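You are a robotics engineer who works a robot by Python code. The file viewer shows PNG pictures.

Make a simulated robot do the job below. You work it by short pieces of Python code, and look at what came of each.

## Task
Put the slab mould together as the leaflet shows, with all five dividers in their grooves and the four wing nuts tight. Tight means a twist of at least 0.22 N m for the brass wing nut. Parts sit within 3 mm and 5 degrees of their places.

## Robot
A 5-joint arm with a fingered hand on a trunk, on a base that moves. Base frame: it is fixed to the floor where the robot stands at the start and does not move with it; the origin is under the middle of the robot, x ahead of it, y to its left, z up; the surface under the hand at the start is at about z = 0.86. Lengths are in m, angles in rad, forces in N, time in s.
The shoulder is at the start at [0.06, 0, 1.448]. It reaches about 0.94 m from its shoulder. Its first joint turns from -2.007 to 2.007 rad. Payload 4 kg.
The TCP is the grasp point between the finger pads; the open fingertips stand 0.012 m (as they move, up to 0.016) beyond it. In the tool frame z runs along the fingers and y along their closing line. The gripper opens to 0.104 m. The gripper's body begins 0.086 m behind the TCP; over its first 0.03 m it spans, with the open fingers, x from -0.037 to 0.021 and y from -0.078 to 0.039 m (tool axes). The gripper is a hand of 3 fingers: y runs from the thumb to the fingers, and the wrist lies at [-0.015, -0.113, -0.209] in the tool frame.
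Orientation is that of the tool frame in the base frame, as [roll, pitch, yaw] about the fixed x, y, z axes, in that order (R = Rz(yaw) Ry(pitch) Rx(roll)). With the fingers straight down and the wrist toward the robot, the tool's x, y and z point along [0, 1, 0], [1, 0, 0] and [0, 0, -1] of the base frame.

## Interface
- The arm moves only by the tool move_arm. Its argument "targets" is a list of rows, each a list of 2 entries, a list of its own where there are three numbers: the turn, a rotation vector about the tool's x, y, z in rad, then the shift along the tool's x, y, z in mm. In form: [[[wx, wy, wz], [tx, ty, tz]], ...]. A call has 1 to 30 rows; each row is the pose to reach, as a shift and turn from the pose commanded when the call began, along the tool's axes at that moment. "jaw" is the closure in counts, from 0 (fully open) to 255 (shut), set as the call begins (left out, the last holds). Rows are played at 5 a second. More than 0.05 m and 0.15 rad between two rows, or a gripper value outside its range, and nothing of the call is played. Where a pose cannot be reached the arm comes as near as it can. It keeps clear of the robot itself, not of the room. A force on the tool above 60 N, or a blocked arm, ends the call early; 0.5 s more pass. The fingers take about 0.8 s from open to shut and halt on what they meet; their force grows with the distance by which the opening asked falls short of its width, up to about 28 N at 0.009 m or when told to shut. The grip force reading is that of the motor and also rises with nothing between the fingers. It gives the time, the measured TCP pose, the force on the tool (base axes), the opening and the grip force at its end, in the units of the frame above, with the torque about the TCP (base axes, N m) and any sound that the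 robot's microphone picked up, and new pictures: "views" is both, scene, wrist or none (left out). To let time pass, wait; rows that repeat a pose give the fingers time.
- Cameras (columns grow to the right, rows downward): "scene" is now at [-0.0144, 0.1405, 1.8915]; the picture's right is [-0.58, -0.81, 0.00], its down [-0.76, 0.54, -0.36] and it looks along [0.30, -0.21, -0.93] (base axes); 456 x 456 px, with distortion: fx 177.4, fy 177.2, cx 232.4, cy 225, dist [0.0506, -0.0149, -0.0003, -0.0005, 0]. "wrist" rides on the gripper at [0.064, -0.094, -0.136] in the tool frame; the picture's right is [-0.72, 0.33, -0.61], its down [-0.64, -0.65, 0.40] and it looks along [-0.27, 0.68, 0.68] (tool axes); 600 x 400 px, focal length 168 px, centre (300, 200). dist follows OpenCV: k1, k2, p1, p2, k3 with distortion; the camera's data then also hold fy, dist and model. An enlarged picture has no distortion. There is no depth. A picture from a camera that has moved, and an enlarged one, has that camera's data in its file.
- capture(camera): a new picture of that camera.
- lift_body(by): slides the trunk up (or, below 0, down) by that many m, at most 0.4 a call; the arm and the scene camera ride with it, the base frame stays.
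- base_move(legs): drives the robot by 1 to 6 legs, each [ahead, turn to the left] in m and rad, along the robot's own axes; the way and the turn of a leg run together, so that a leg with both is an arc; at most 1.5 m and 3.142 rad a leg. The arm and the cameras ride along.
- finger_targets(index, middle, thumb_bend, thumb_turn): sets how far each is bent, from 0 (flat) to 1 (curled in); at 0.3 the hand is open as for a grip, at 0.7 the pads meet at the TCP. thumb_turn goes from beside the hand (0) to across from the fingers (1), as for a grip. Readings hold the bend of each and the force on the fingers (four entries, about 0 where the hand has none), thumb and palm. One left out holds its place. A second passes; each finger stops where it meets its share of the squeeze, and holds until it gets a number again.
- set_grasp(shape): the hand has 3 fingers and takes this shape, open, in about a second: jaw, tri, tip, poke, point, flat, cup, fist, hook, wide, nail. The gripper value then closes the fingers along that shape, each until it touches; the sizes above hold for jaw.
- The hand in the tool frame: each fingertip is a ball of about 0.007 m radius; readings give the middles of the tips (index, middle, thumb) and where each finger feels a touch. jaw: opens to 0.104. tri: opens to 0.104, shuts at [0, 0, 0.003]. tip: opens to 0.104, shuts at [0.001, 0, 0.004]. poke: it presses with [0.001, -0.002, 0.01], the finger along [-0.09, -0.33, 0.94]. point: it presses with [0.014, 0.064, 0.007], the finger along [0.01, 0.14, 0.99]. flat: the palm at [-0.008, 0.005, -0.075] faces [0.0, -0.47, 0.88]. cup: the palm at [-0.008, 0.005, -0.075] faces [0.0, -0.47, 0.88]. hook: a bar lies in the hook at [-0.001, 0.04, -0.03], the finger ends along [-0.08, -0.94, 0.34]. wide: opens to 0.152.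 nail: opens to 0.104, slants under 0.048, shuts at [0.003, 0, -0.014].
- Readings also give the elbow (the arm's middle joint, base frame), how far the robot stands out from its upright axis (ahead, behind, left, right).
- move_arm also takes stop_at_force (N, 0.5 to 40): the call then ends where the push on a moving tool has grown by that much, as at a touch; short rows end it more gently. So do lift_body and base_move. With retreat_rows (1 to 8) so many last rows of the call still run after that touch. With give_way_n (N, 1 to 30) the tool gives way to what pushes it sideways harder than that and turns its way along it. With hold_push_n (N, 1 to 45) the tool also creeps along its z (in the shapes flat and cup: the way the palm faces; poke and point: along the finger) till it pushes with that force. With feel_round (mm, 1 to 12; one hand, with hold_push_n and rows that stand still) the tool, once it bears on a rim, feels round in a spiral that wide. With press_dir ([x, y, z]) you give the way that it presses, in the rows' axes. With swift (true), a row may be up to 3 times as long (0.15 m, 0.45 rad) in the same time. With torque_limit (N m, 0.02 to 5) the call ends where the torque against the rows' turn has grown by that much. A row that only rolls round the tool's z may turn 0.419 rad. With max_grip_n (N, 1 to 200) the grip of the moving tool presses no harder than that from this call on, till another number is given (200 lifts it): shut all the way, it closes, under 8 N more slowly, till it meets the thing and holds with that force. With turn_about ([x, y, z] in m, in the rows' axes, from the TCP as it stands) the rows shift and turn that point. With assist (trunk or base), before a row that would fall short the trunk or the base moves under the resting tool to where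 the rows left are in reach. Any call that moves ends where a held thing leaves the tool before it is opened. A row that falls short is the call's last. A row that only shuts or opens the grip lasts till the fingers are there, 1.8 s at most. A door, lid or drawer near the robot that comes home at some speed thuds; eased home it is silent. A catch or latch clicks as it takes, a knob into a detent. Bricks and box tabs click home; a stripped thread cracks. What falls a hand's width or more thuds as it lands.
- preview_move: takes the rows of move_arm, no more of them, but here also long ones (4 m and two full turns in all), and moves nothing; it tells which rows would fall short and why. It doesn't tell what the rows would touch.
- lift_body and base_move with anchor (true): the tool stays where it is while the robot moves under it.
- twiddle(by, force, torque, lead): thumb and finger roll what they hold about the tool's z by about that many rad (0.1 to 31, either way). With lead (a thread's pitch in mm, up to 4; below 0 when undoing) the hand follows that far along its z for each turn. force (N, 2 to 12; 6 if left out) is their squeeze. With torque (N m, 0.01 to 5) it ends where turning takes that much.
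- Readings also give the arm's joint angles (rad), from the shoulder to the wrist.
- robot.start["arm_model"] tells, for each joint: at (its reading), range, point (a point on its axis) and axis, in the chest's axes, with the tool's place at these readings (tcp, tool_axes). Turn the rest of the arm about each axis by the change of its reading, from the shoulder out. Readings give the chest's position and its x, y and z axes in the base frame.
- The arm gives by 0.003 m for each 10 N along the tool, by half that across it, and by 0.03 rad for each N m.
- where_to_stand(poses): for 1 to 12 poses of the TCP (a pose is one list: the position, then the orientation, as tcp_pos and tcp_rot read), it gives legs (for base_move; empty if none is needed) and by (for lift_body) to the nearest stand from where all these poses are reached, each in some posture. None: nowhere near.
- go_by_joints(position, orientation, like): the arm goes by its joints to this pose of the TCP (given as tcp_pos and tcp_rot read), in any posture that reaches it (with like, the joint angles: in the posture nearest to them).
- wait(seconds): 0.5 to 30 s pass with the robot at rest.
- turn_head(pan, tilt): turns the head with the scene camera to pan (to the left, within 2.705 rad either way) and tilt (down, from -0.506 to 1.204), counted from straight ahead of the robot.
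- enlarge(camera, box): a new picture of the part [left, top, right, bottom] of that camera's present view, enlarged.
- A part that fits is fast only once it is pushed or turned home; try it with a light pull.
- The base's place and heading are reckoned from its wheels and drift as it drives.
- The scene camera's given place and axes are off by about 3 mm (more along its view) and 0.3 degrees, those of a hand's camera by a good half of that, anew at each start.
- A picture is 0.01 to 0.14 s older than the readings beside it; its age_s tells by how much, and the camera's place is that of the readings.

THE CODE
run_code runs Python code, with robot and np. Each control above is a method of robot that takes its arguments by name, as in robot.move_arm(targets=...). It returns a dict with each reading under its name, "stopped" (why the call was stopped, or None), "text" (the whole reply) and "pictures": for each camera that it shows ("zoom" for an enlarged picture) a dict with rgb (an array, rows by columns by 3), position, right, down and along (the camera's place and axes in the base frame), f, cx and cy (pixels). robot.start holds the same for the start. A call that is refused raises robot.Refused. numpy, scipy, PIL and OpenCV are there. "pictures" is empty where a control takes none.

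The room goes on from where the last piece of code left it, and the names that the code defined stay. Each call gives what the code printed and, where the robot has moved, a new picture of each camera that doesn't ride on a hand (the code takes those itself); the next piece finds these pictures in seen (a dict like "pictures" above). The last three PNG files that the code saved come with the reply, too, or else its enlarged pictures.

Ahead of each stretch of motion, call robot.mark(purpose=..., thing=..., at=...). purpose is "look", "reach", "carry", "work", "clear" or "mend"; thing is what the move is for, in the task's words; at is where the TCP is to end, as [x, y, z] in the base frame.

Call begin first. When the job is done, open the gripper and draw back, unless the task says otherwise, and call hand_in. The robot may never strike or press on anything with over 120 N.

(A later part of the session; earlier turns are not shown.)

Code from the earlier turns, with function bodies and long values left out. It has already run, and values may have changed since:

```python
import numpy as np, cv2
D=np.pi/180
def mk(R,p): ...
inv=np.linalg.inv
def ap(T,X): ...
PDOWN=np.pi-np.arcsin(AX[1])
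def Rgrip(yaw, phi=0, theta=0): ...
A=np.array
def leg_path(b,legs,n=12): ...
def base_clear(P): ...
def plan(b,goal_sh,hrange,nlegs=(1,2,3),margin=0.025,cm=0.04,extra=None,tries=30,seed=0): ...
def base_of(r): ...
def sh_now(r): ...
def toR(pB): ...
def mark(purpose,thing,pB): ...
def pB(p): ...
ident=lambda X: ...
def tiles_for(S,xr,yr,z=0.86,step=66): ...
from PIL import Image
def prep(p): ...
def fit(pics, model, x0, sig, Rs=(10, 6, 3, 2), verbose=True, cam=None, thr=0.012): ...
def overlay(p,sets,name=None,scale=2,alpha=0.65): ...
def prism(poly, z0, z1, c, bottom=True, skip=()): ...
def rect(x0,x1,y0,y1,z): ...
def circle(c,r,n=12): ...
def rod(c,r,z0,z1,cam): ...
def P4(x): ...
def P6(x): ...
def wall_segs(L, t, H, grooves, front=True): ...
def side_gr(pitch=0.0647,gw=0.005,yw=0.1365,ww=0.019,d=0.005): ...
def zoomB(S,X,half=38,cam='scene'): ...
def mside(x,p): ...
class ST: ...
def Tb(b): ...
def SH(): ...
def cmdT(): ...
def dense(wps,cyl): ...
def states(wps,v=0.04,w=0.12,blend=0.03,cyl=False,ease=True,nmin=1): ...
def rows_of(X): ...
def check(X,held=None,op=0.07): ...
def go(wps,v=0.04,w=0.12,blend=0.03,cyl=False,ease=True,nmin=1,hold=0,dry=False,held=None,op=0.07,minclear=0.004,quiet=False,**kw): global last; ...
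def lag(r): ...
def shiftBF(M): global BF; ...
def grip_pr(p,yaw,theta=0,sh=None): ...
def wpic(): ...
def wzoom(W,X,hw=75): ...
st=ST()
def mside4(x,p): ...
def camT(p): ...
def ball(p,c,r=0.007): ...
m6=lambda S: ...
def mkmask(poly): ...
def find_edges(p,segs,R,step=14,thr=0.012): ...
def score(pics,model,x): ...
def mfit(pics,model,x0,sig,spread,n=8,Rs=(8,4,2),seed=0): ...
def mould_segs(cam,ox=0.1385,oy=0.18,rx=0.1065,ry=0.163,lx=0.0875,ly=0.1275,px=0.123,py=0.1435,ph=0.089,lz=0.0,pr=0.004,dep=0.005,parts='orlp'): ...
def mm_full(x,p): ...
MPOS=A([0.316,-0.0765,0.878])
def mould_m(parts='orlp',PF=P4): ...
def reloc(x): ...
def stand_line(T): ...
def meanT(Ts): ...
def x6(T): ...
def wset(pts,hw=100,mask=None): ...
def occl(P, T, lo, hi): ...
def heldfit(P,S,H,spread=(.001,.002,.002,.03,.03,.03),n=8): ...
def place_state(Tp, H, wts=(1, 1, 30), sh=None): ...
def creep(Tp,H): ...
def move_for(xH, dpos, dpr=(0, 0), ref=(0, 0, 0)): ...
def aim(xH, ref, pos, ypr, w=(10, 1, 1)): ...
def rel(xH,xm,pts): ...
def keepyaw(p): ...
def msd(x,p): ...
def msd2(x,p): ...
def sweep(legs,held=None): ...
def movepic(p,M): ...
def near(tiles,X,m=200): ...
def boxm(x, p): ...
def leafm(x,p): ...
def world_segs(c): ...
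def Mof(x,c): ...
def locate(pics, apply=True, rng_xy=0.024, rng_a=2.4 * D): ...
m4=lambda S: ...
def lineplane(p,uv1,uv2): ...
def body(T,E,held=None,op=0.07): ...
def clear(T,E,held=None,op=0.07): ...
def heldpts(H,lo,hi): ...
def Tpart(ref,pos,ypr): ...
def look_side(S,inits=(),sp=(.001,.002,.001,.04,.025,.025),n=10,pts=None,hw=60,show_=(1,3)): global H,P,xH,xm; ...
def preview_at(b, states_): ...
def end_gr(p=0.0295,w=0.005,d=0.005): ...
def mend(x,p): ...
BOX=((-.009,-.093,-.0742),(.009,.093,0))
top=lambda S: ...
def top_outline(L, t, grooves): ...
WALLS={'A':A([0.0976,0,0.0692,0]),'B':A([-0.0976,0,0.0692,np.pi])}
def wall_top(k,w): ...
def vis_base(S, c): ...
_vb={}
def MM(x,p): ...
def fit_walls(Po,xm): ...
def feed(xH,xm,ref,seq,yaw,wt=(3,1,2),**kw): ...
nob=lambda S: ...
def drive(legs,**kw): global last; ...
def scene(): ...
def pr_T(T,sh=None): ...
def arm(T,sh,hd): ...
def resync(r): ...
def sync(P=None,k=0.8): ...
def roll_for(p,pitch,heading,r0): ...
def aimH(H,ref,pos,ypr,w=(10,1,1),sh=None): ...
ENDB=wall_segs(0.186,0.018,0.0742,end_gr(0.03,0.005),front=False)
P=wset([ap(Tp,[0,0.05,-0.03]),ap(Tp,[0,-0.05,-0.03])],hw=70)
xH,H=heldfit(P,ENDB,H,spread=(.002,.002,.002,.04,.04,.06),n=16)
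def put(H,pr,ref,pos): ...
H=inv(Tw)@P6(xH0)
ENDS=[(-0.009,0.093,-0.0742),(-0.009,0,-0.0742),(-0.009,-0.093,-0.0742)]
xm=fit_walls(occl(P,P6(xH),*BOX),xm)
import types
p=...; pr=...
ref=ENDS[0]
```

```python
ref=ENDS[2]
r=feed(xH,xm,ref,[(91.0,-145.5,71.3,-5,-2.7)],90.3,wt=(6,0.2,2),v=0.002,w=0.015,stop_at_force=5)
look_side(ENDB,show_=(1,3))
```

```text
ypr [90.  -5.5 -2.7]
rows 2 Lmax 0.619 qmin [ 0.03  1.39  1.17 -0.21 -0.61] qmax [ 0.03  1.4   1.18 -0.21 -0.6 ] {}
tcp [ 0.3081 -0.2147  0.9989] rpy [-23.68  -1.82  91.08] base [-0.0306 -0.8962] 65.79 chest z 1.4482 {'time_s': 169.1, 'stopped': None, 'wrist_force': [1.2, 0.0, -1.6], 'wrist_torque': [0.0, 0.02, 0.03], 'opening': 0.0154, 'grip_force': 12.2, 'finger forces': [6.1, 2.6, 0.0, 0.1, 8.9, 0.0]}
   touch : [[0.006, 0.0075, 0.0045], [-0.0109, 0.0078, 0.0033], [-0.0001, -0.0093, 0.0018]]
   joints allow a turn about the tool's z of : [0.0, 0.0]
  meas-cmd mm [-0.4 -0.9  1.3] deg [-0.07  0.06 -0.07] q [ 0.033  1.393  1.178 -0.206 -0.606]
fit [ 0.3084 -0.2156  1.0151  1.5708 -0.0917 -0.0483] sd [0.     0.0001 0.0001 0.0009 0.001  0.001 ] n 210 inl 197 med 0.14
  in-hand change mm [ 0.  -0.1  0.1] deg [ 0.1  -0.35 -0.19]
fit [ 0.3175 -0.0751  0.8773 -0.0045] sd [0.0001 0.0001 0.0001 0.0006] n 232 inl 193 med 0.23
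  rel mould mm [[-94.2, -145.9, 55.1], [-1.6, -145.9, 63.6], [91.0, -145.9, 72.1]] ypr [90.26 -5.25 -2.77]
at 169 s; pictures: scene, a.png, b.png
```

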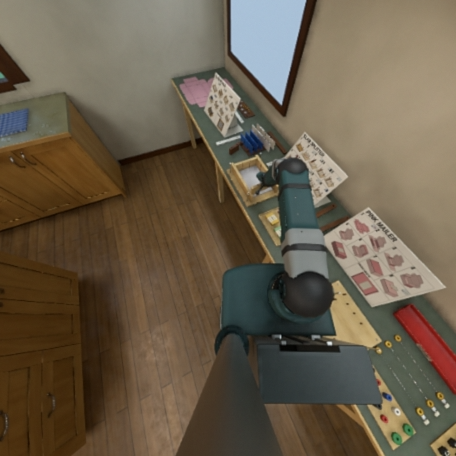

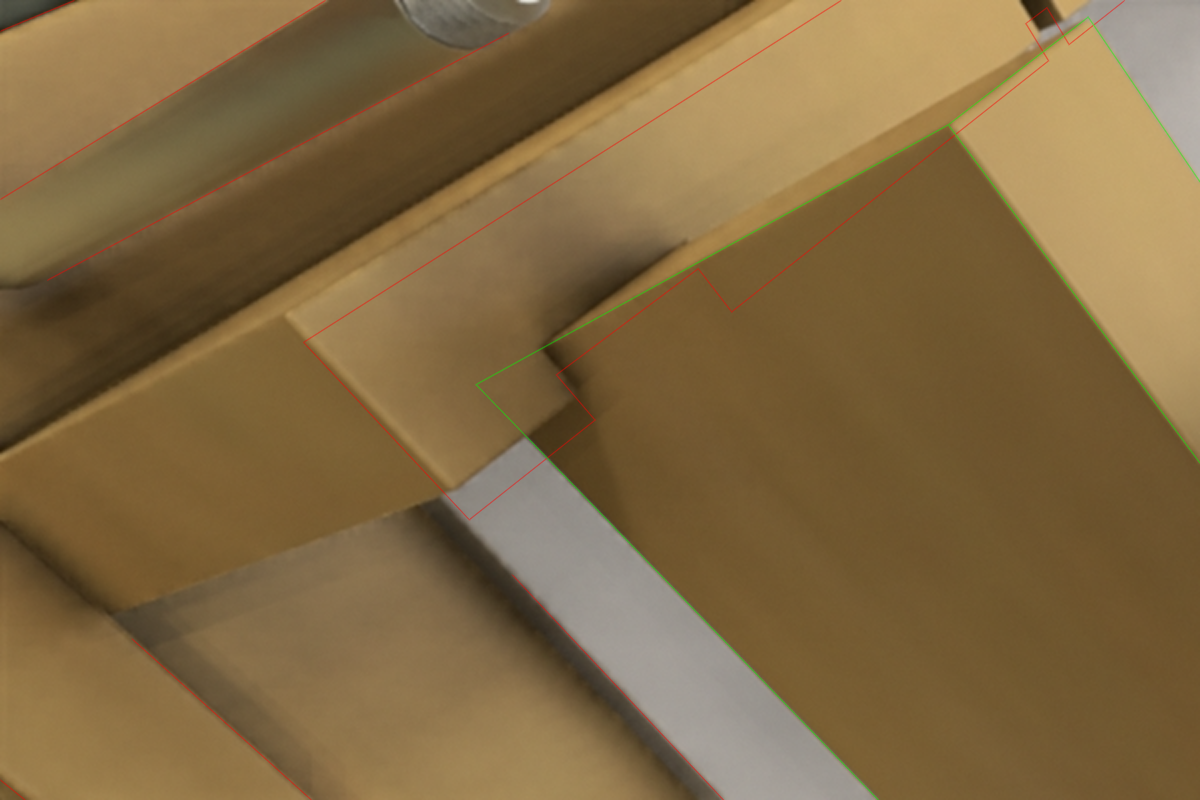

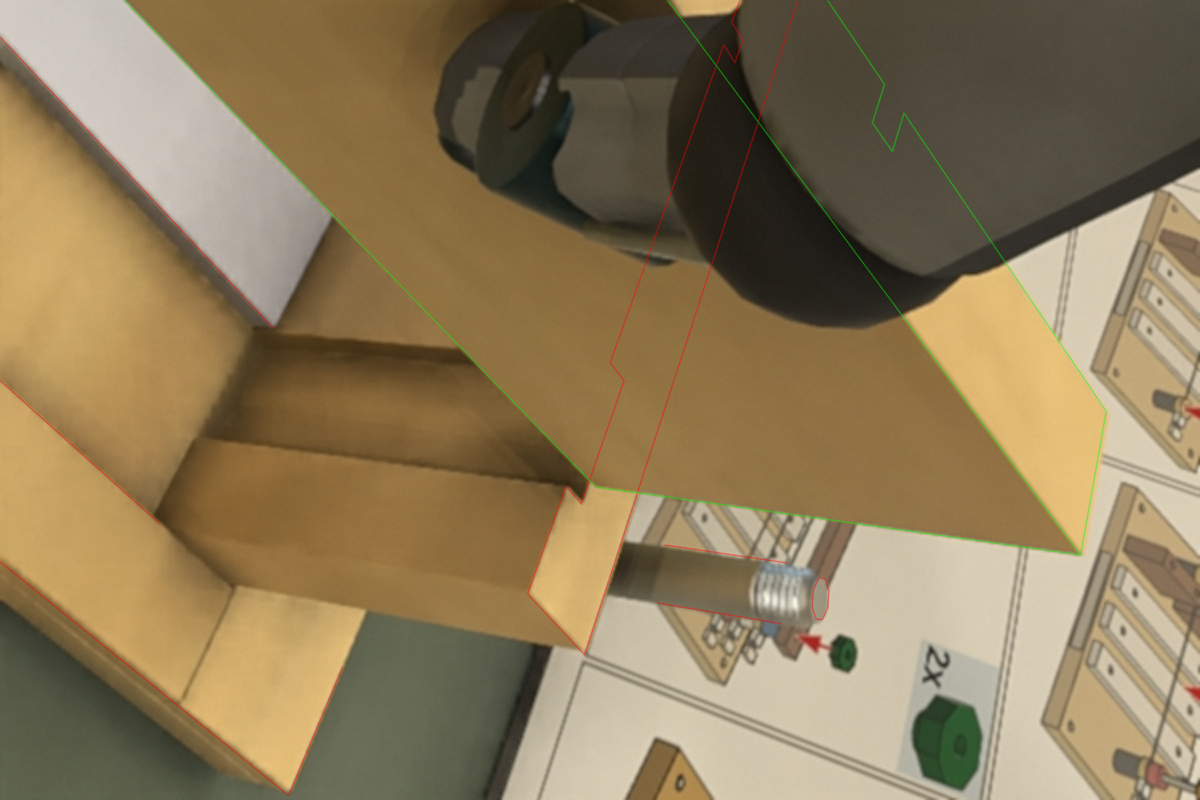

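```python
ref=ENDS[2]
r=feed(xH,xm,ref,[(91.2,-145.9,68.3,-5,-2.8),(91.2,-148.2,67.6,-5,-2.8),(91.5,-147.8,62,-5,-1.5),(92.2,-147.2,54,-4.5,0)],89.9,wt=(6,0.2,2),v=0.003,w=0.025,stop_at_force=5)
look_side(ENDB,show_=(1,3))
```

```text
ypr [89.6 -4.9 -2.8]   ypr [89.6 -5.  -2.8]   ypr [89.6 -4.4 -1.5]   ypr [89.6 -3.7 -0. ]
rows 7 Lmax 0.635 qmin [ 0.03  1.41  1.07 -0.21 -0.6 ] qmax [ 0.03  1.45  1.17 -0.11 -0.6 ] {}
tcp [ 0.3111 -0.2133  0.9837] rpy [-22.46   0.45  90.96] base [-0.0304 -0.8962] 65.79 chest z 1.4483 {'time_s': 171.0, 'stopped': None, 'wrist_force': [0.8, 0.1, -1.2], 'wrist_torque': [0.01, -0.01, 0.0], 'opening': 0.0146, 'grip_force': 11.9, 'finger forces': [6.3, 2.5, 0.0, 0.0, 8.6, 0.0]}
   touch : [[0.0059, 0.0077, 0.0039], [-0.0115, 0.0082, 0.004], [-0.0002, -0.0106, 0.0017]]
   joints allow a turn about the tool's z of : [0.0, 0.0]
  meas-cmd mm [ 0.1 -1.1  2. ] deg [ 0.4  -0.3   0.14] q [ 0.035  1.447  1.086 -0.12  -0.607]
fit [ 0.311  -0.2144  0.9997  1.5641 -0.0376  0.0013] sd [0.0001 0.0002 0.0002 0.001  0.0012 0.0013] n 205 inl 193 med 0.21
  in-hand change mm [-0.2 -0.8  0.4] deg [ 2.05  0.48 -0.32]
fit [ 0.316  -0.0762  0.8775 -0.0041] sd [0.0001 0.0001 0.0001 0.0005] n 253 inl 200 med 0.28
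  rel mould mm [[-94.6, -147.1, 44.6], [-1.7, -147.3, 48.1], [91.2, -147.5, 51.6]] ypr [89.85 -2.16  0.07]
at 171 s; pictures: scene, a.png, b.png
```

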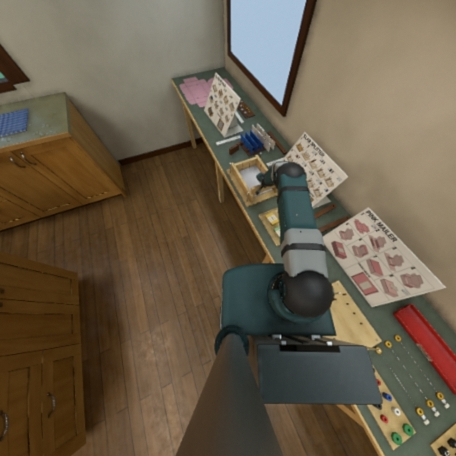

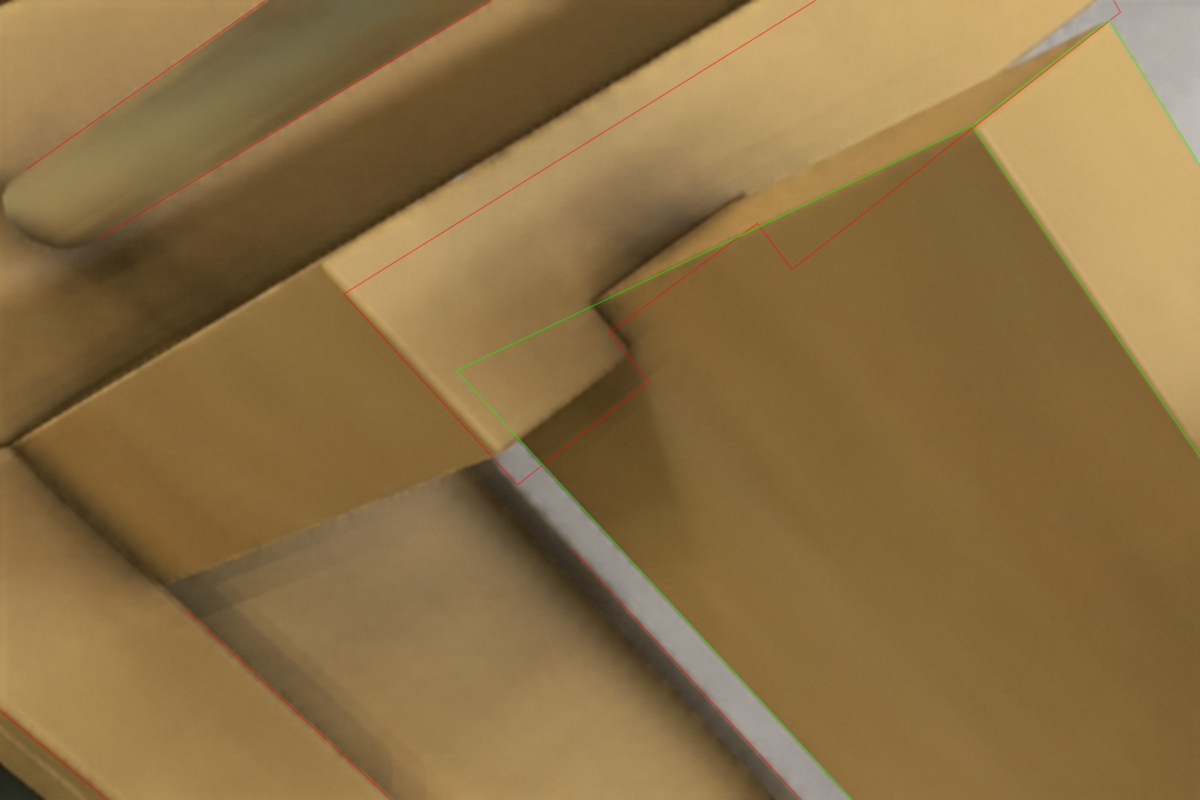

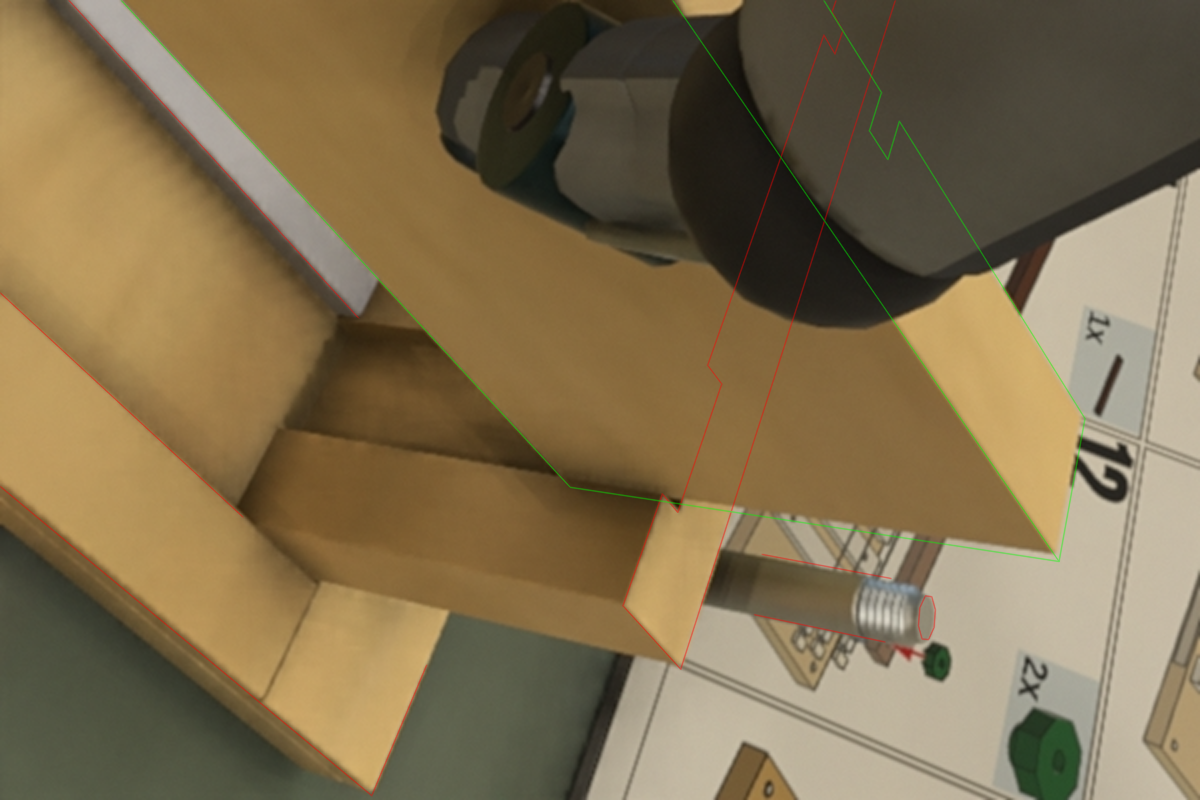

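```python
ref=ENDS[1]
r=feed(xH,xm,ref,[(0.3,-147.2,38,-2,0),(1.0,-147.2,3,-2,0)],90.0,wt=(6,0.2,2),v=0.005,w=0.025,stop_at_force=6)
look_side(nob(ENDB),show_=(1,3))
```

```text
ypr [89.8 -2.4  0. ]   ypr [89.8 -2.5  0. ]
rows 10 Lmax 0.656 qmin [ 0.04  1.47  0.91 -0.11 -0.61] qmax [ 0.04  1.6   1.06 -0.1  -0.61] {}
tcp [ 0.3129 -0.213   0.937 ] rpy [-22.46   0.51  90.88] base [-0.0304 -0.8962] 65.79 chest z 1.4483 {'time_s': 173.5, 'stopped': None, 'wrist_force': [1.1, -0.5, -1.0], 'wrist_torque': [0.02, -0.01, -0.04], 'opening': 0.0146, 'grip_force': 12.2, 'finger forces': [6.3, 3.0, 0.0, 0.1, 9.1, 0.0]}
   touch : [[0.0057, 0.0079, 0.0042], [-0.0116, 0.008, 0.0043], [-0.0003, -0.0101, 0.0022]]
   joints allow a turn about the tool's z of : [0.0, 0.0]
  meas-cmd mm [-0.4 -0.7  0.4] deg [ 0.27  0.03 -0.09] q [ 0.038  1.59   0.927 -0.106 -0.609]
fit [ 0.3145 -0.2118  0.9536  1.5586 -0.0245 -0.0128] sd [0.0001 0.0004 0.0004 0.0041 0.004  0.0036] n 104 inl 90 med 0.21
  in-hand change mm [ 1.5 -0.8 -1.3] deg [ 0.88 -0.86 -0.25]
fit [ 0.3161 -0.0752  0.878  -0.003 ] sd [0.0001 0.     0.0001 0.0003] n 231 inl 182 med 0.25
  rel mould mm [[-92.4, -143.8, -0.9], [0.5, -144.7, 1.4], [93.5, -145.5, 3.6]] ypr [89.47 -1.4  -0.74]
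at 174 s; pictures: scene, a.png, b.png
```

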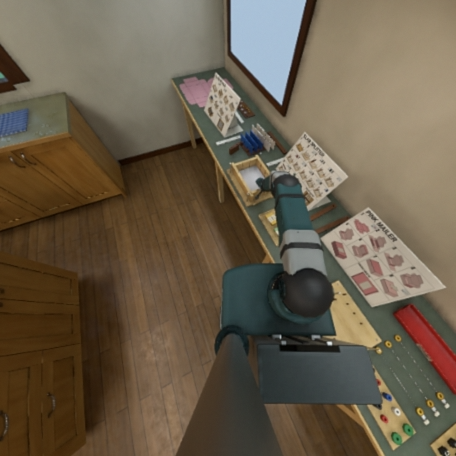

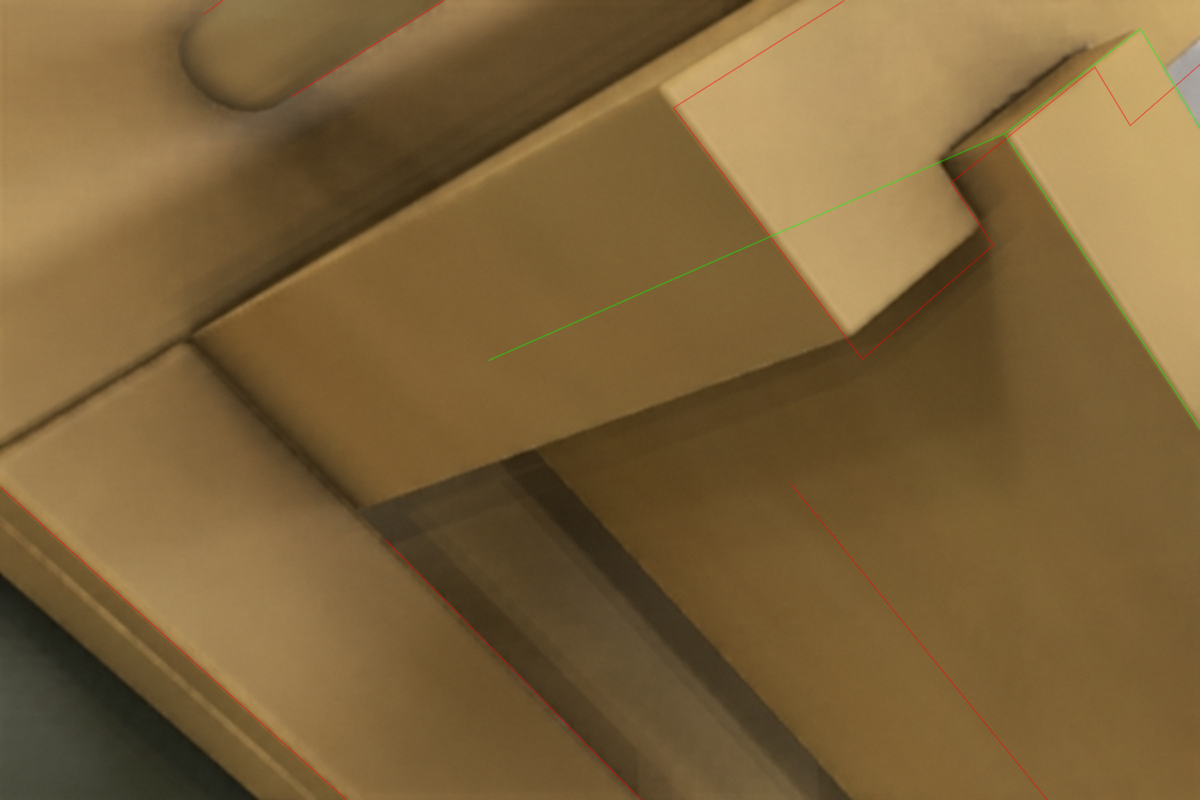

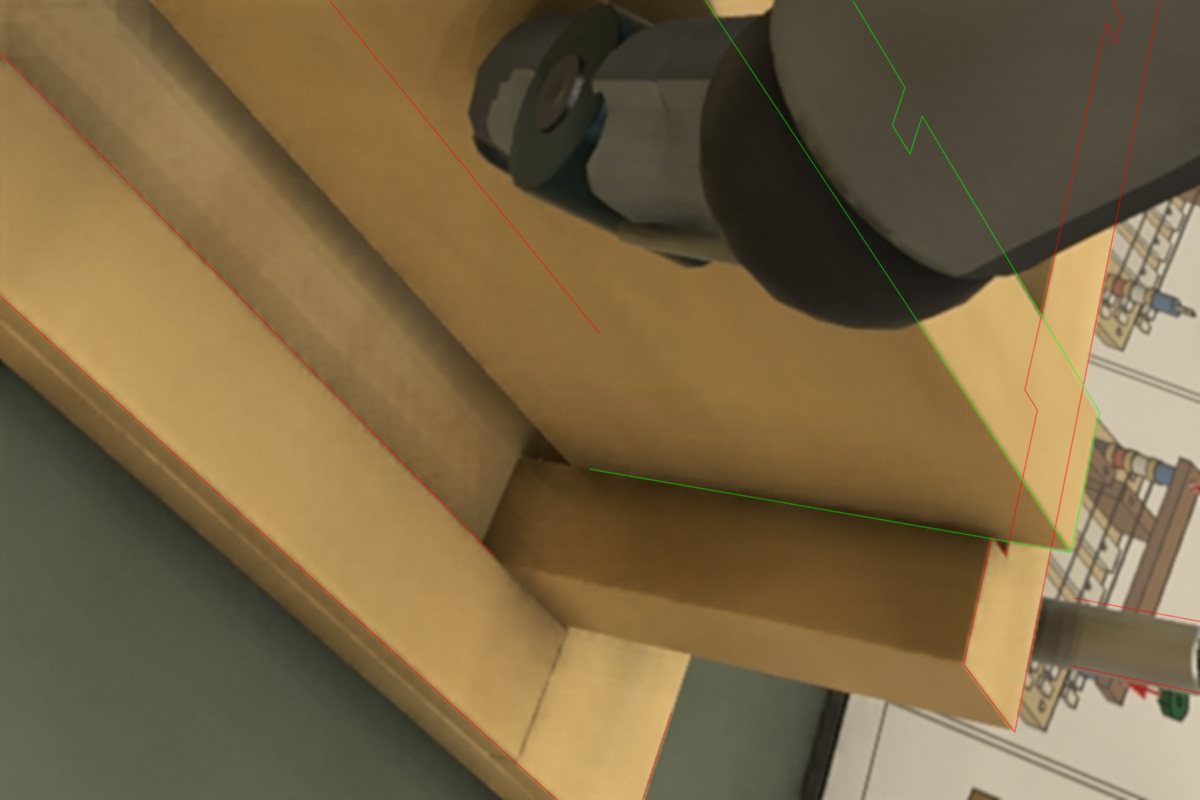

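```python
mark('work','end wall',st.p+[0,0,-0.008])
r=go([(st.p+[0.0005,0,-0.0095],None)],v=0.002,ease=False,op=0.018,stop_at_force=6)
look_side(nob(ENDB),show_=(1,3))
```

```text
rows 5 Lmax 0.660 qmin [ 0.04  1.6   0.87 -0.1  -0.61] qmax [ 0.04  1.63  0.91 -0.09 -0.61] {}
tcp [ 0.3151 -0.213   0.9288] rpy [-22.46   0.4   90.87] base [-0.0305 -0.8966] 65.79 chest z 1.4483 {'time_s': 175.0, 'stopped': None, 'wrist_force': [0.4, 0.8, 2.0], 'wrist_torque': [0.05, -0.04, -0.09], 'opening': 0.0148, 'grip_force': 12.0, 'finger forces': [6.8, 3.0, 0.0, 0.0, 9.9, 0.0]}
   touch : [[0.0066, 0.0081, 0.0048], [-0.0113, 0.0073, 0.0035], [-0.0009, -0.0095, 0.0019]]
   joints allow a turn about the tool's z of : [0.0, 0.0]
  meas-cmd mm [ 1.3 -0.8  1.7] deg [ 0.38  0.03 -0.06] q [ 0.038  1.62   0.89  -0.101 -0.611]
fit [ 0.3161 -0.2132  0.9457  1.5681  0.0015  0.0048] sd [0.0002 0.0006 0.0005 0.0062 0.006  0.0066] n 95 inl 82 med 0.19
  in-hand change mm [-0.1 -0.1  0.4] deg [1.63 1.04 0.75]
fit [ 0.3175 -0.0766  0.8778 -0.0051] sd [0.0001 0.     0.0001 0.0004] n 248 inl 208 med 0.29
  rel mould mm [[-93.8, -146.1, -6.2], [-0.8, -145.9, -6.3], [92.2, -145.7, -6.5]] ypr [90.14  0.09  0.27]
at 175 s; pictures: scene, a.png, b.png
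```

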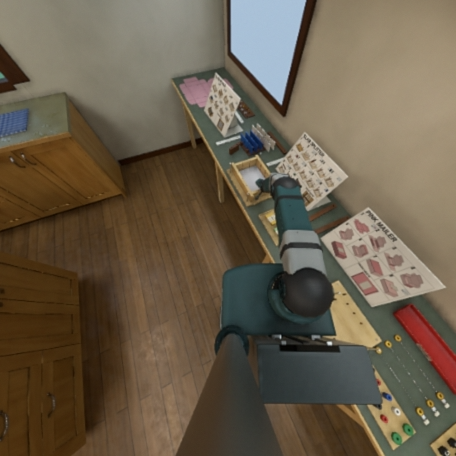

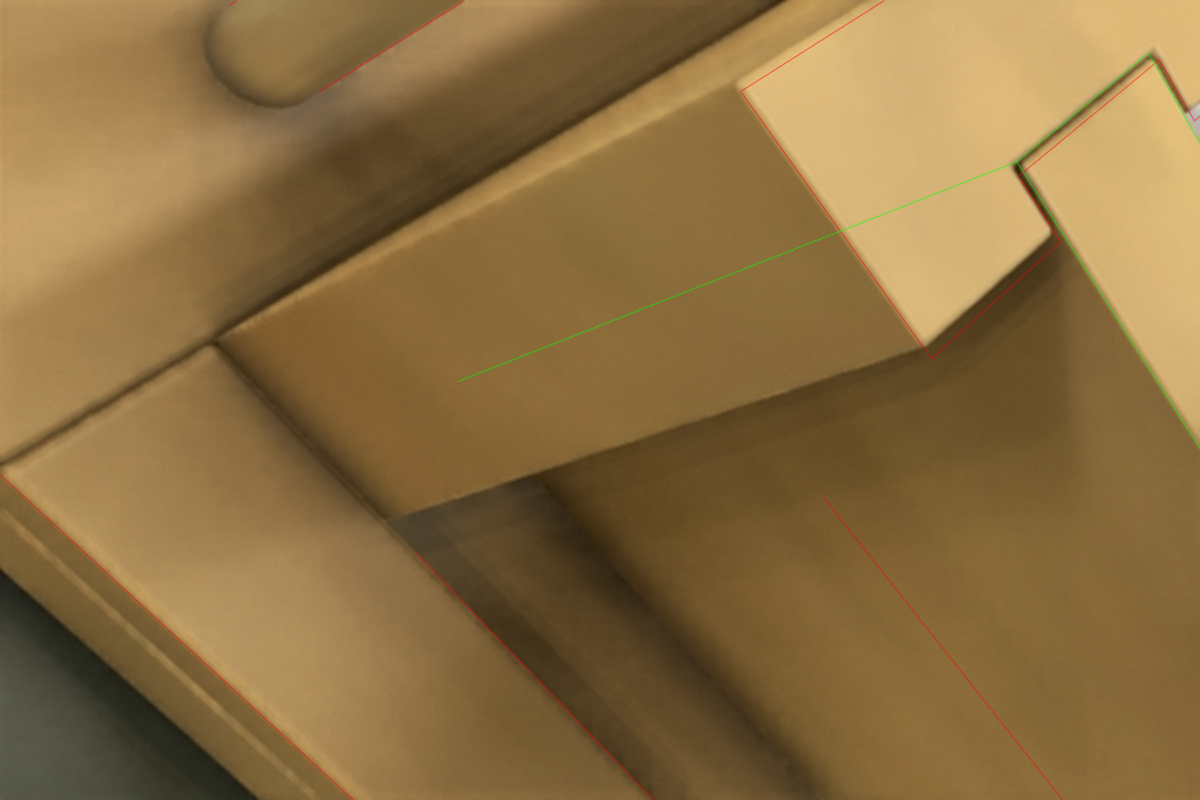

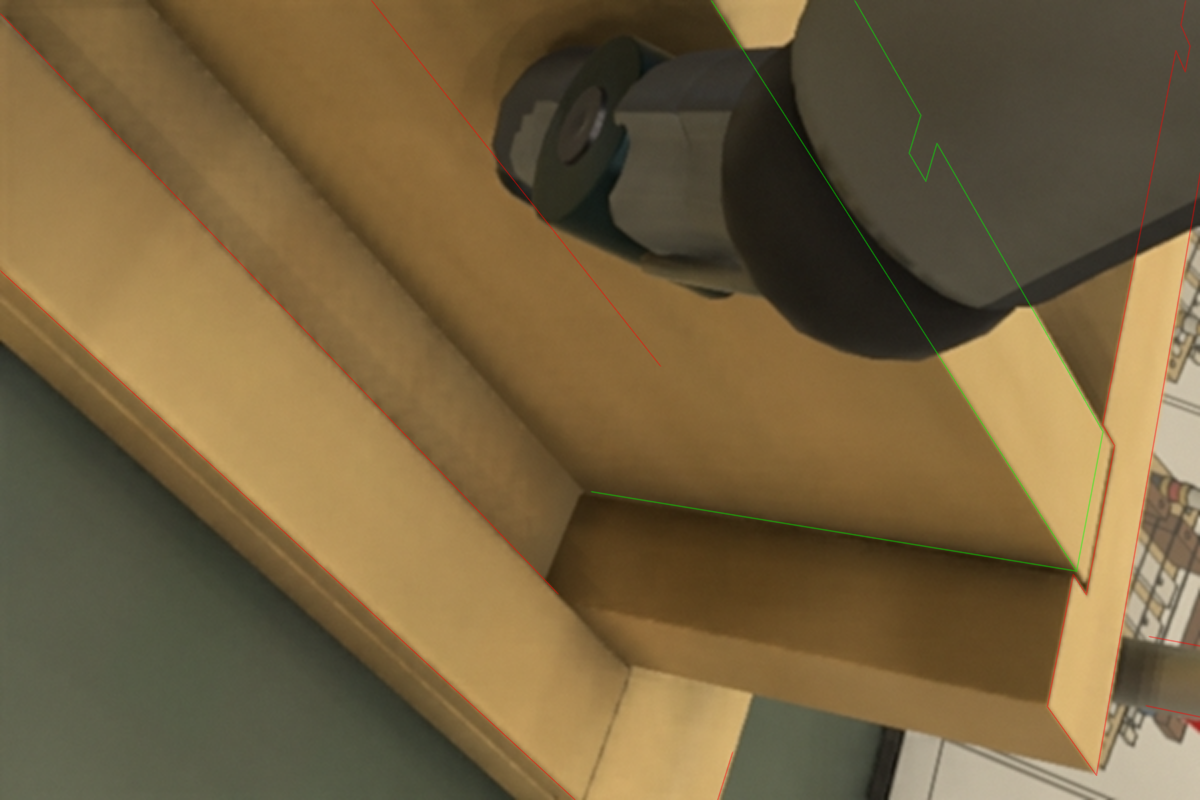

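```python
WALLS['R']=A([0,-0.1378,0.0692,-np.pi/2]); _vb.clear()
am=robot.start['arm_model']
print([(j.get('range')) for j in (am['joints'] if 'joints' in am else [])] if isinstance(am,dict) else type(am))
for b in ([-0.07,0.18,np.pi/2],):
    preview_at(A(b),[([0.561,0.277,0.928],A([PDOWN,0])),([0.606,0.281,0.928],A([PDOWN,0])),([0.606,0.281,1.03],A([PDOWN,0]))])
b=A([-0.07,-0.12,np.pi/2])
preview_at(b,[([0.346,-0.0765,1.03],A([PDOWN,0])),([0.346,-0.0765,0.928],A([PDOWN,0])),([0.286,-0.0765,1.03],A([PDOWN,0])),([0.286,-0.0765,0.928],A([PDOWN,0]))])
o,e=stand_line(mk(Rgrip(4.6*D),[0.561,0.277,0.93])); print(o,e,o+e*(-0.07-o[0])/e[0])
o,e=stand_line(mk(Rgrip(0),[0.346,-0.0765,0.93])); print(o,e,o+e*(-0.07-o[0])/e[0])
```

```text
[]
   q,L (array([ 1.5361,  1.4654,  1.2617, -0.2312, -0.    ]), np.float64(0.6045354855420605))
   q,L (array([ 1.5325,  1.5592,  1.0087, -0.072 , -0.    ]), np.float64(0.6436897369465954))
   q,L (array([ 1.5325,  1.27  ,  1.2813, -0.0555, -0.    ]), np.float64(0.6010794269066088))
would fall short: row 1 (row 1: the arm can't take that pose from this posture; short by 0.794 m and 1.798 rad; another posture of the arm reaches the last pose; with assist the robot looks for a place from which the rows are in reach)
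   q,L (array([ 1.6467,  1.0141,  2.2474, -0.7656,  0.    ]), np.float64(0.36772193364395783))
   q,L (array([ 1.6467,  1.3325,  2.0153, -0.8519,  0.    ]), np.float64(0.43388871900851644))
   q,L (array([ 1.6595,  1.0353,  2.4042, -0.9436, -0.    ]), np.float64(0.3201833640649131))
   q,L (array([ 1.6595,  1.367 ,  2.156 , -1.0271, -0.    ]), np.float64(0.394407640169311))
would fall short: row 1 (row 1: the arm can't take that pose from this posture; short by 0.773 m and 2.007 rad; another posture of the arm reaches the last pose; with assist the robot looks for a place from which the rows are in reach)
[0.5622 0.2619 1.1393] [0.9968 0.0802 0.    ] [-0.07    0.2111  1.1393]
[ 0.346  -0.0916  1.1393] [1. 0. 0.] [-0.07   -0.0916  1.1393]
at 175 s; pictures: scene
```

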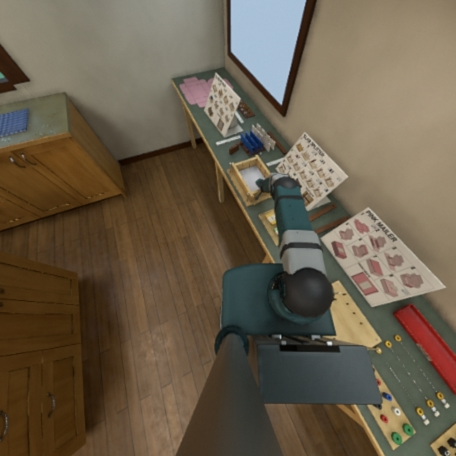

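```python
def preview_from(b,wps,n=30,**kw):
    # preview a path as if the robot, with its arm as it is now, stood at b
    b0,p0=st.base.copy(),st.p.copy()
    try:
        st.p=ap(Tb(b)@inv(Tb(b0)),p0); st.base=A(b,float)
        X=states([(A(p,float),pr) for p,pr in wps],cyl=True,blend=0,ease=False,v=0.04,w=0.12); X=X[np.unique(np.linspace(0,len(X)-1,min(n,len(X))).round().astype(int))]
        check(X,**kw); t=robot.preview_move(targets=rows_of(X))['text'].split('\n')[0]; print('  ',t[:260])
        import re
        m=re.search(r'row (\d+)',t)
        if m: print('   at',X[int(m.group(1))-1].round(3))
    finally: st.base,st.p=b0,p0
pd=A([PDOWN,0])
preview_from(A([-0.07,0.151,np.pi/2]),[([0.5,0.277,1.05],pd),([0.606,0.281,1.03],pd),([0.606,0.281,0.928],pd)])
preview_from(A([-0.07,-0.152,np.pi/2]),[([0.4,-0.0765,1.05],pd),([0.286,-0.0765,1.03],pd),([0.286,-0.0765,0.928],pd)])
print(str(am)[:1500])
```

```text
rows 29 Lmax 0.654 qmin [ 0.09  1.07  0.93 -0.32 -0.59] qmax [ 1.49  1.6   1.75 -0.06  0.  ] {'mould leaflet': -0.028}
   every row is in reach
rows 29 Lmax 0.651 qmin [ 0.09  0.97  0.95 -1.03 -0.59] qmax [ 1.57  1.59  2.37 -0.13  0.  ] {'mould leaflet': 0.051}
   every row is in reach
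{'at': [0.59394, 1.17635, 0.0, 2.55621, 0.0, -1.23674, 0.00506], 'range': [[-1.95477, 1.95477], [-0.31416, 2.70526], [0.0, 0.0], [0.03491, 2.56563], [0.0, 0.0], [-2.00713, 2.00713], [-3.00197, 3.00197]], 'point': [[0.06, 0.0, -0.0999], [0.06, 0.0, 0.0001], [0.1379, -0.0526, 0.0392], [0.3315, -0.1834, 0.096], [0.3048, -0.1654, -0.0191], [0.1935, -0.0902, -0.2193], [0.2284, -0.1138, -0.2752]], 'axis': [[0.0, 0.0, -1.0], [0.5596, 0.8287, 0.0], [0.0, 0.0, 0.0], [0.5596, 0.8287, 0.0], [0.0, 0.0, 0.0], [0.5596, 0.8287, 0.0], [0.4988, -0.3368, -0.7986]], 'slides': [False, False, False, False, False, False, False], 'tcp': [0.2962, -0.1411, -0.4285], 'tool_axes': [[0.563, 0.8265, 0.0031], [0.8265, -0.563, 0.0001], [0.0018, 0.0025, -1.0]]}
at 175 s; pictures: scene
```

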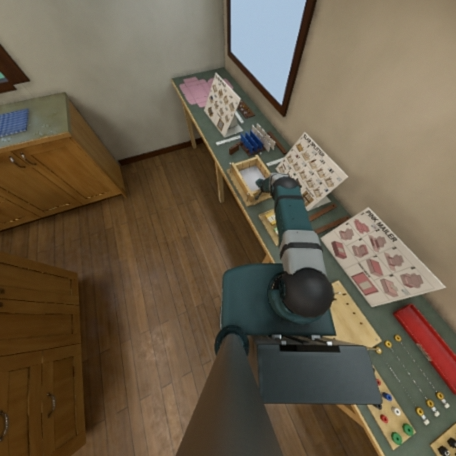

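```python
sync(P); M=reloc(xm); xm=A([*MPOS,0.0])
sh=SH(); an=st.base[2]-0.25; home=A([sh[0]+0.44*np.cos(an),sh[1]+0.44*np.sin(an),1.09])
mark('clear','end wall',home)
r=go([(st.p,None)],nmin=2,jaw=170,quiet=True)
r=go([(st.p+[0,0,0.075],None),(home,pd)],v=0.04,blend=0.03,op=0.035)
legs=plan(st.base,(-0.07,0.2111),(88*D,92*D),nlegs=(2,3),tries=20); sweep(legs)
S=scene(); z=zoomB(S,MPOS+[0,0,0.05]); Image.fromarray(z['rgb']).resize((900,900),Image.BICUBIC).save('a.png')
```

```text
sync mm [ 0.9 -0.4  2.6]
rows 12 Lmax 0.652 qmin [ 0.04  0.82  0.94 -0.6  -0.61] qmax [ 0.28  1.57  2.28 -0.11 -0.  ] {}
tcp [ 0.2692 -0.4985  1.0893] rpy [ 0.06 -0.03 49.78] base [-0.0279 -0.8981] 66.09 chest z 1.4482 {'time_s': 179.1, 'stopped': None, 'wrist_force': [0.3, 0.2, 1.1], 'wrist_torque': [0.0, 0.0, -0.03], 'opening': 0.0355, 'grip_force': 0.1, 'finger forces': [0.0, 0.0, 0.0, 0.0, 0.0, 0.0]}
   joints allow a turn about the tool's z of : [0.0, 0.0]
  meas-cmd mm [ 1.2 -1.1 -0.7] deg [0.06 0.02 0.01] q [ 0.284  0.824  2.279 -0.607  0.   ]
legs [[-0.323, 0.655], [1.281, -0.434], [0.095, 0.162]] end [-0.072  0.151] hd 88.0 clear 0.011 col 0.040 cost 10.2
sweep {'mould leaflet': 0.241, 'splitter leaflet': 0.31, 'mailer leaflet': 0.319, 'wall': 0.451, 'frame': 0.604} hand ends [0.054 0.633 1.09 ]
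at 179 s; pictures: scene, a.png
```

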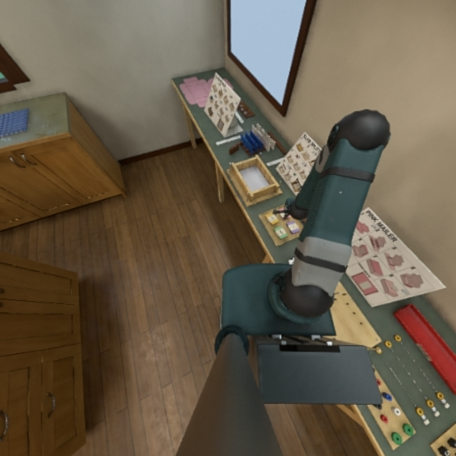

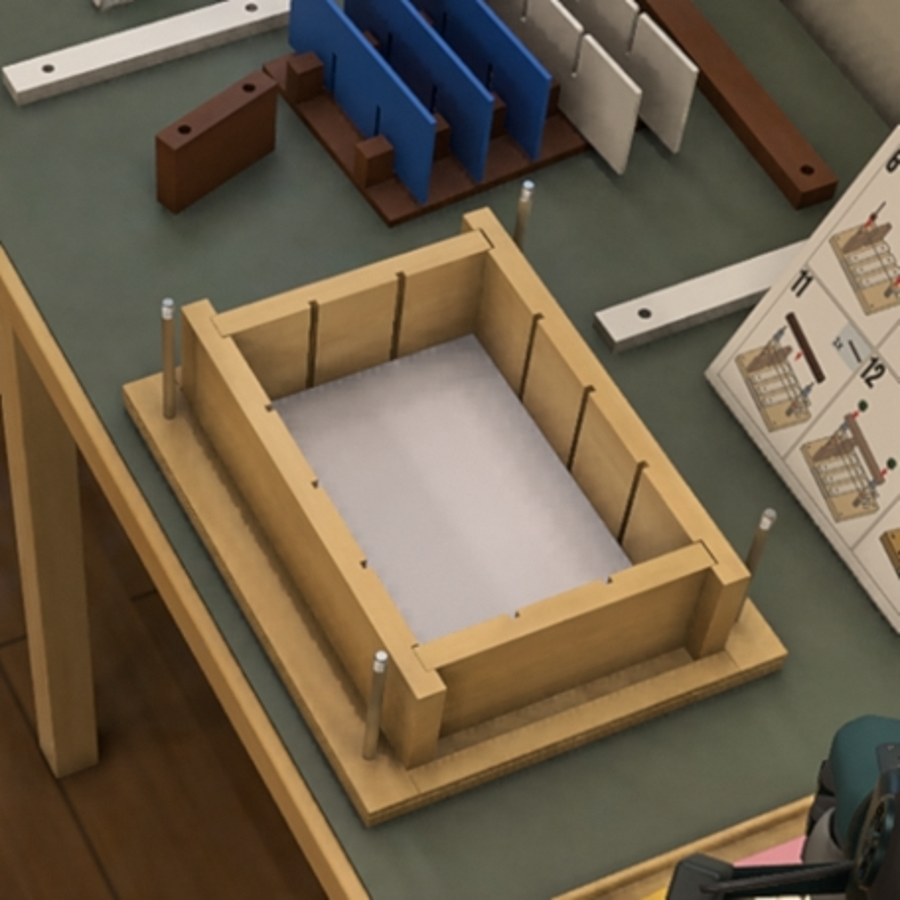

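```python
legs=plan(st.base,(-0.07,0.2111),(66*D,92*D),nlegs=(2,),tries=30); sweep(legs)
P_=leg_path(st.base,legs,20); print(P_[::4].round(3))
legs2=plan(st.base,(-0.09,0.2095),(72*D,92*D),nlegs=(2,),tries=30)
if legs2 is not None: sweep(legs2)
```

```text
legs [[-0.321, 0.654], [1.376, -0.437]] end [-0.082  0.152] hd 78.5 clear 0.014 col 0.040 cost 9.1
sweep {'mould leaflet': 0.233, 'splitter leaflet': 0.31, 'mailer leaflet': 0.319, 'wall': 0.451, 'frame': 0.601} hand ends [0.122 0.607 1.09 ]
[[-0.029 -0.898  1.153]
 [-0.051 -0.958  1.284]
 [-0.065 -1.021  1.415]
 [-0.071 -1.085  1.546]
 [-0.068 -1.149  1.677]
 [-0.058 -1.212  1.807]
 [-0.11  -0.942  1.72 ]
 [-0.139 -0.669  1.632]
 [-0.144 -0.394  1.545]
 [-0.125 -0.119  1.458]
 [-0.082  0.152  1.37 ]]
legs [[-0.309, 0.65], [1.361, -0.401]] end [-0.1   0.15] hd 80.3 clear 0.014 col 0.040 cost 9.0
sweep {'mould leaflet': 0.261, 'splitter leaflet': 0.31, 'mailer leaflet': 0.319, 'wall': 0.451, 'frame': 0.635} hand ends [0.089 0.611 1.09 ]
at 179 s; pictures: none, as the robot has not moved
```

```python
def ex(P):
    c,col=base_clear(P[11:-1]); return np.r_[c-0.04,base_clear(P[1:])[1]-0.05]
legs=plan(st.base,(-0.08,0.2103),(66*D,92*D),nlegs=(2,),tries=30,extra=ex); 
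assert sweep(legs)>0.1
mark('reach','white divider',[0.561,0.277,0.93])
r=drive(legs)
S=scene(); Image.fromarray(S['rgb']).resize((912,912),Image.BICUBIC).save('a.png')
```

```text
Traceback (most recent call last):
  File "code92", line 4, in <module>
    assert sweep(legs)>0.1
           ~~~~~^^^^^^
  File "code39", line 5, in sweep
    for b in leg_path(st.base,legs,15):
             ~~~~~~~~^^^^^^^^^^^^^^^^^
TypeError: 'NoneType' object is not iterable
at 179 s; pictures: none, as the robot has not moved
```

```python
def ex(P):
    c,col=base_clear(P[11:-1]); return c-0.035
for n in (2,3):
    legs=plan(st.base,(-0.08,0.2103),(66*D,92*D),nlegs=(n,),tries=30,extra=ex)
    if legs is not None: sweep(legs); print(leg_path(st.base,legs,5).round(3)); globals()['legs%d'%n]=legs
```

```text
legs [[-0.396, 0.676], [1.45, -0.471]] end [-0.093  0.152] hd 77.8 clear 0.015 col 0.040 cost 9.7
sweep {'mould leaflet': 0.237, 'splitter leaflet': 0.31, 'mailer leaflet': 0.319, 'wall': 0.451, 'frame': 0.605} hand ends [0.116 0.604 1.09 ]
[[-0.029 -0.898  1.153]
 [-0.056 -0.972  1.288]
 [-0.073 -1.049  1.423]
 [-0.079 -1.128  1.559]
 [-0.075 -1.207  1.694]
 [-0.06  -1.285  1.829]
 [-0.121 -1.001  1.735]
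 [-0.154 -0.713  1.641]
 [-0.161 -0.423  1.547]
 [-0.14  -0.134  1.452]
 [-0.093  0.152  1.358]]
legs [[-0.123, 0.42], [0.111, 0.444], [1.098, -0.845]] end [-0.103  0.155] hd 67.1 clear 0.015 col 0.040 cost 9.1
sweep {'mould leaflet': 0.177, 'splitter leaflet': 0.31, 'mailer leaflet': 0.319, 'wall': 0.451, 'frame': 0.528} hand ends [0.186 0.561 1.09 ]
[[-0.029 -0.898  1.153]
 [-0.038 -0.921  1.237]
 [-0.045 -0.944  1.321]
 [-0.05  -0.968  1.405]
 [-0.053 -0.992  1.489]
 [-0.054 -1.017  1.573]
 [-0.055 -0.995  1.661]
 [-0.058 -0.973  1.75 ]
 [-0.063 -0.951  1.839]
 [-0.07  -0.93   1.928]
 [-0.078 -0.91   2.017]
 [-0.156 -0.705  1.848]
 [-0.198 -0.49   1.679]
 [-0.203 -0.27   1.51 ]
 [-0.171 -0.053  1.341]
 [-0.103  0.155  1.171]]
at 179 s; pictures: none, as the robot has not moved
```

```python
mark('reach','white divider',[0.561,0.277,0.93])
r=drive(legs2)
S=scene(); Image.fromarray(S['rgb']).resize((912,912),Image.BICUBIC).save('a.png')
```

```text
odometry minus plan mm [-15.5 -14.8] deg 0.87
tcp [0.1176 0.6032 1.0906] rpy [-0.11  0.03 61.64] base [-0.0927  0.1517] 77.82 chest z 1.4486 {'time_s': 188.4, 'stopped': None, 'wrist_force': [-0.5, 0.5, 0.1], 'opening': 0.0355, 'grip_force': 0.0}
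at 188 s; pictures: scene, a.png
```

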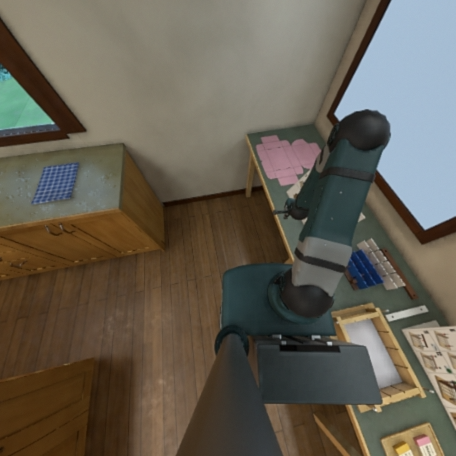

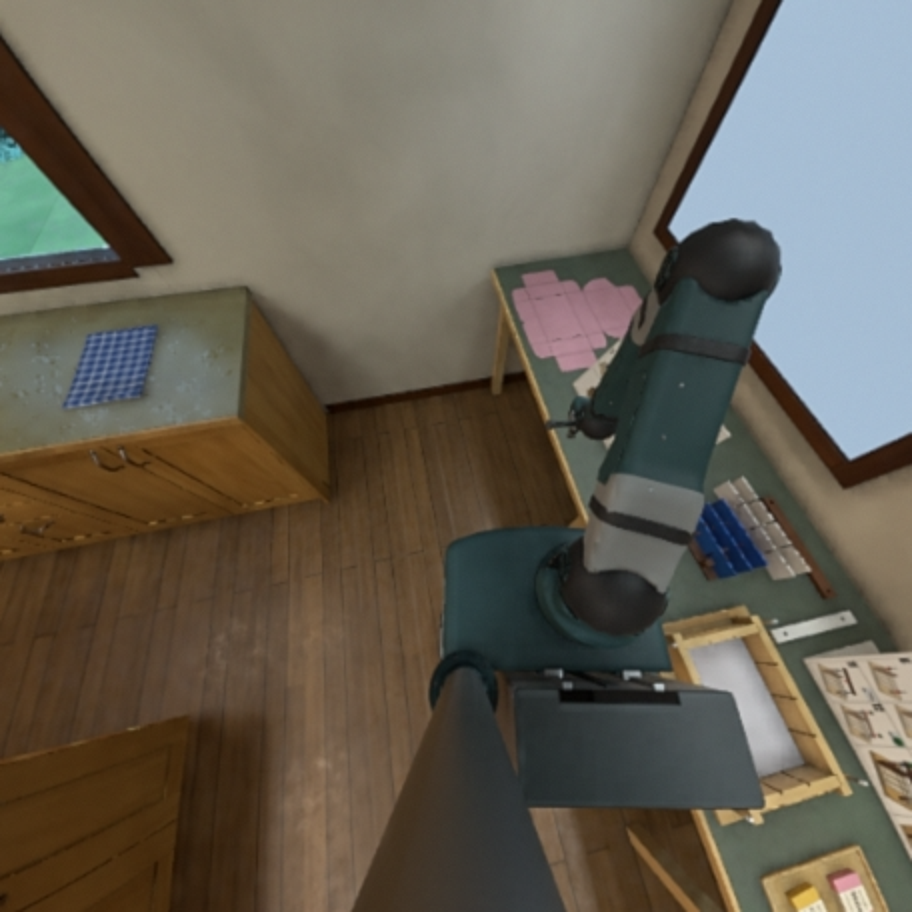

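```python
tiles=tiles_for(S,(0.2,0.72),(-0.55,0.42)); print(len(tiles))
M=locate(tiles); print(st.base,st.base[2]/D,SH())
S=scene(); Z=[zoomB(S,A(c)) for c in ([0.56,0.28,0.92],[0.56,0.18,0.9],[0.316,-0.0765,0.93])]
for z,n in zip(Z,'abc'): overlay(z,[world_segs(z['position']),MM(xm,z)],n+'.png',alpha=0.4)
```

```text
10
fit [0.0045 0.0048 0.0001] sd [0.0001 0.0001 0.0002] n 908 inl 592 med 0.66
  seen offset mm [4.5 4.8] deg 0.01
[-0.0971  0.1469  1.3581] 77.81427645960648 [-0.0845  0.2055  1.4486]
at 188 s; pictures: a.png, b.png, c.png
```

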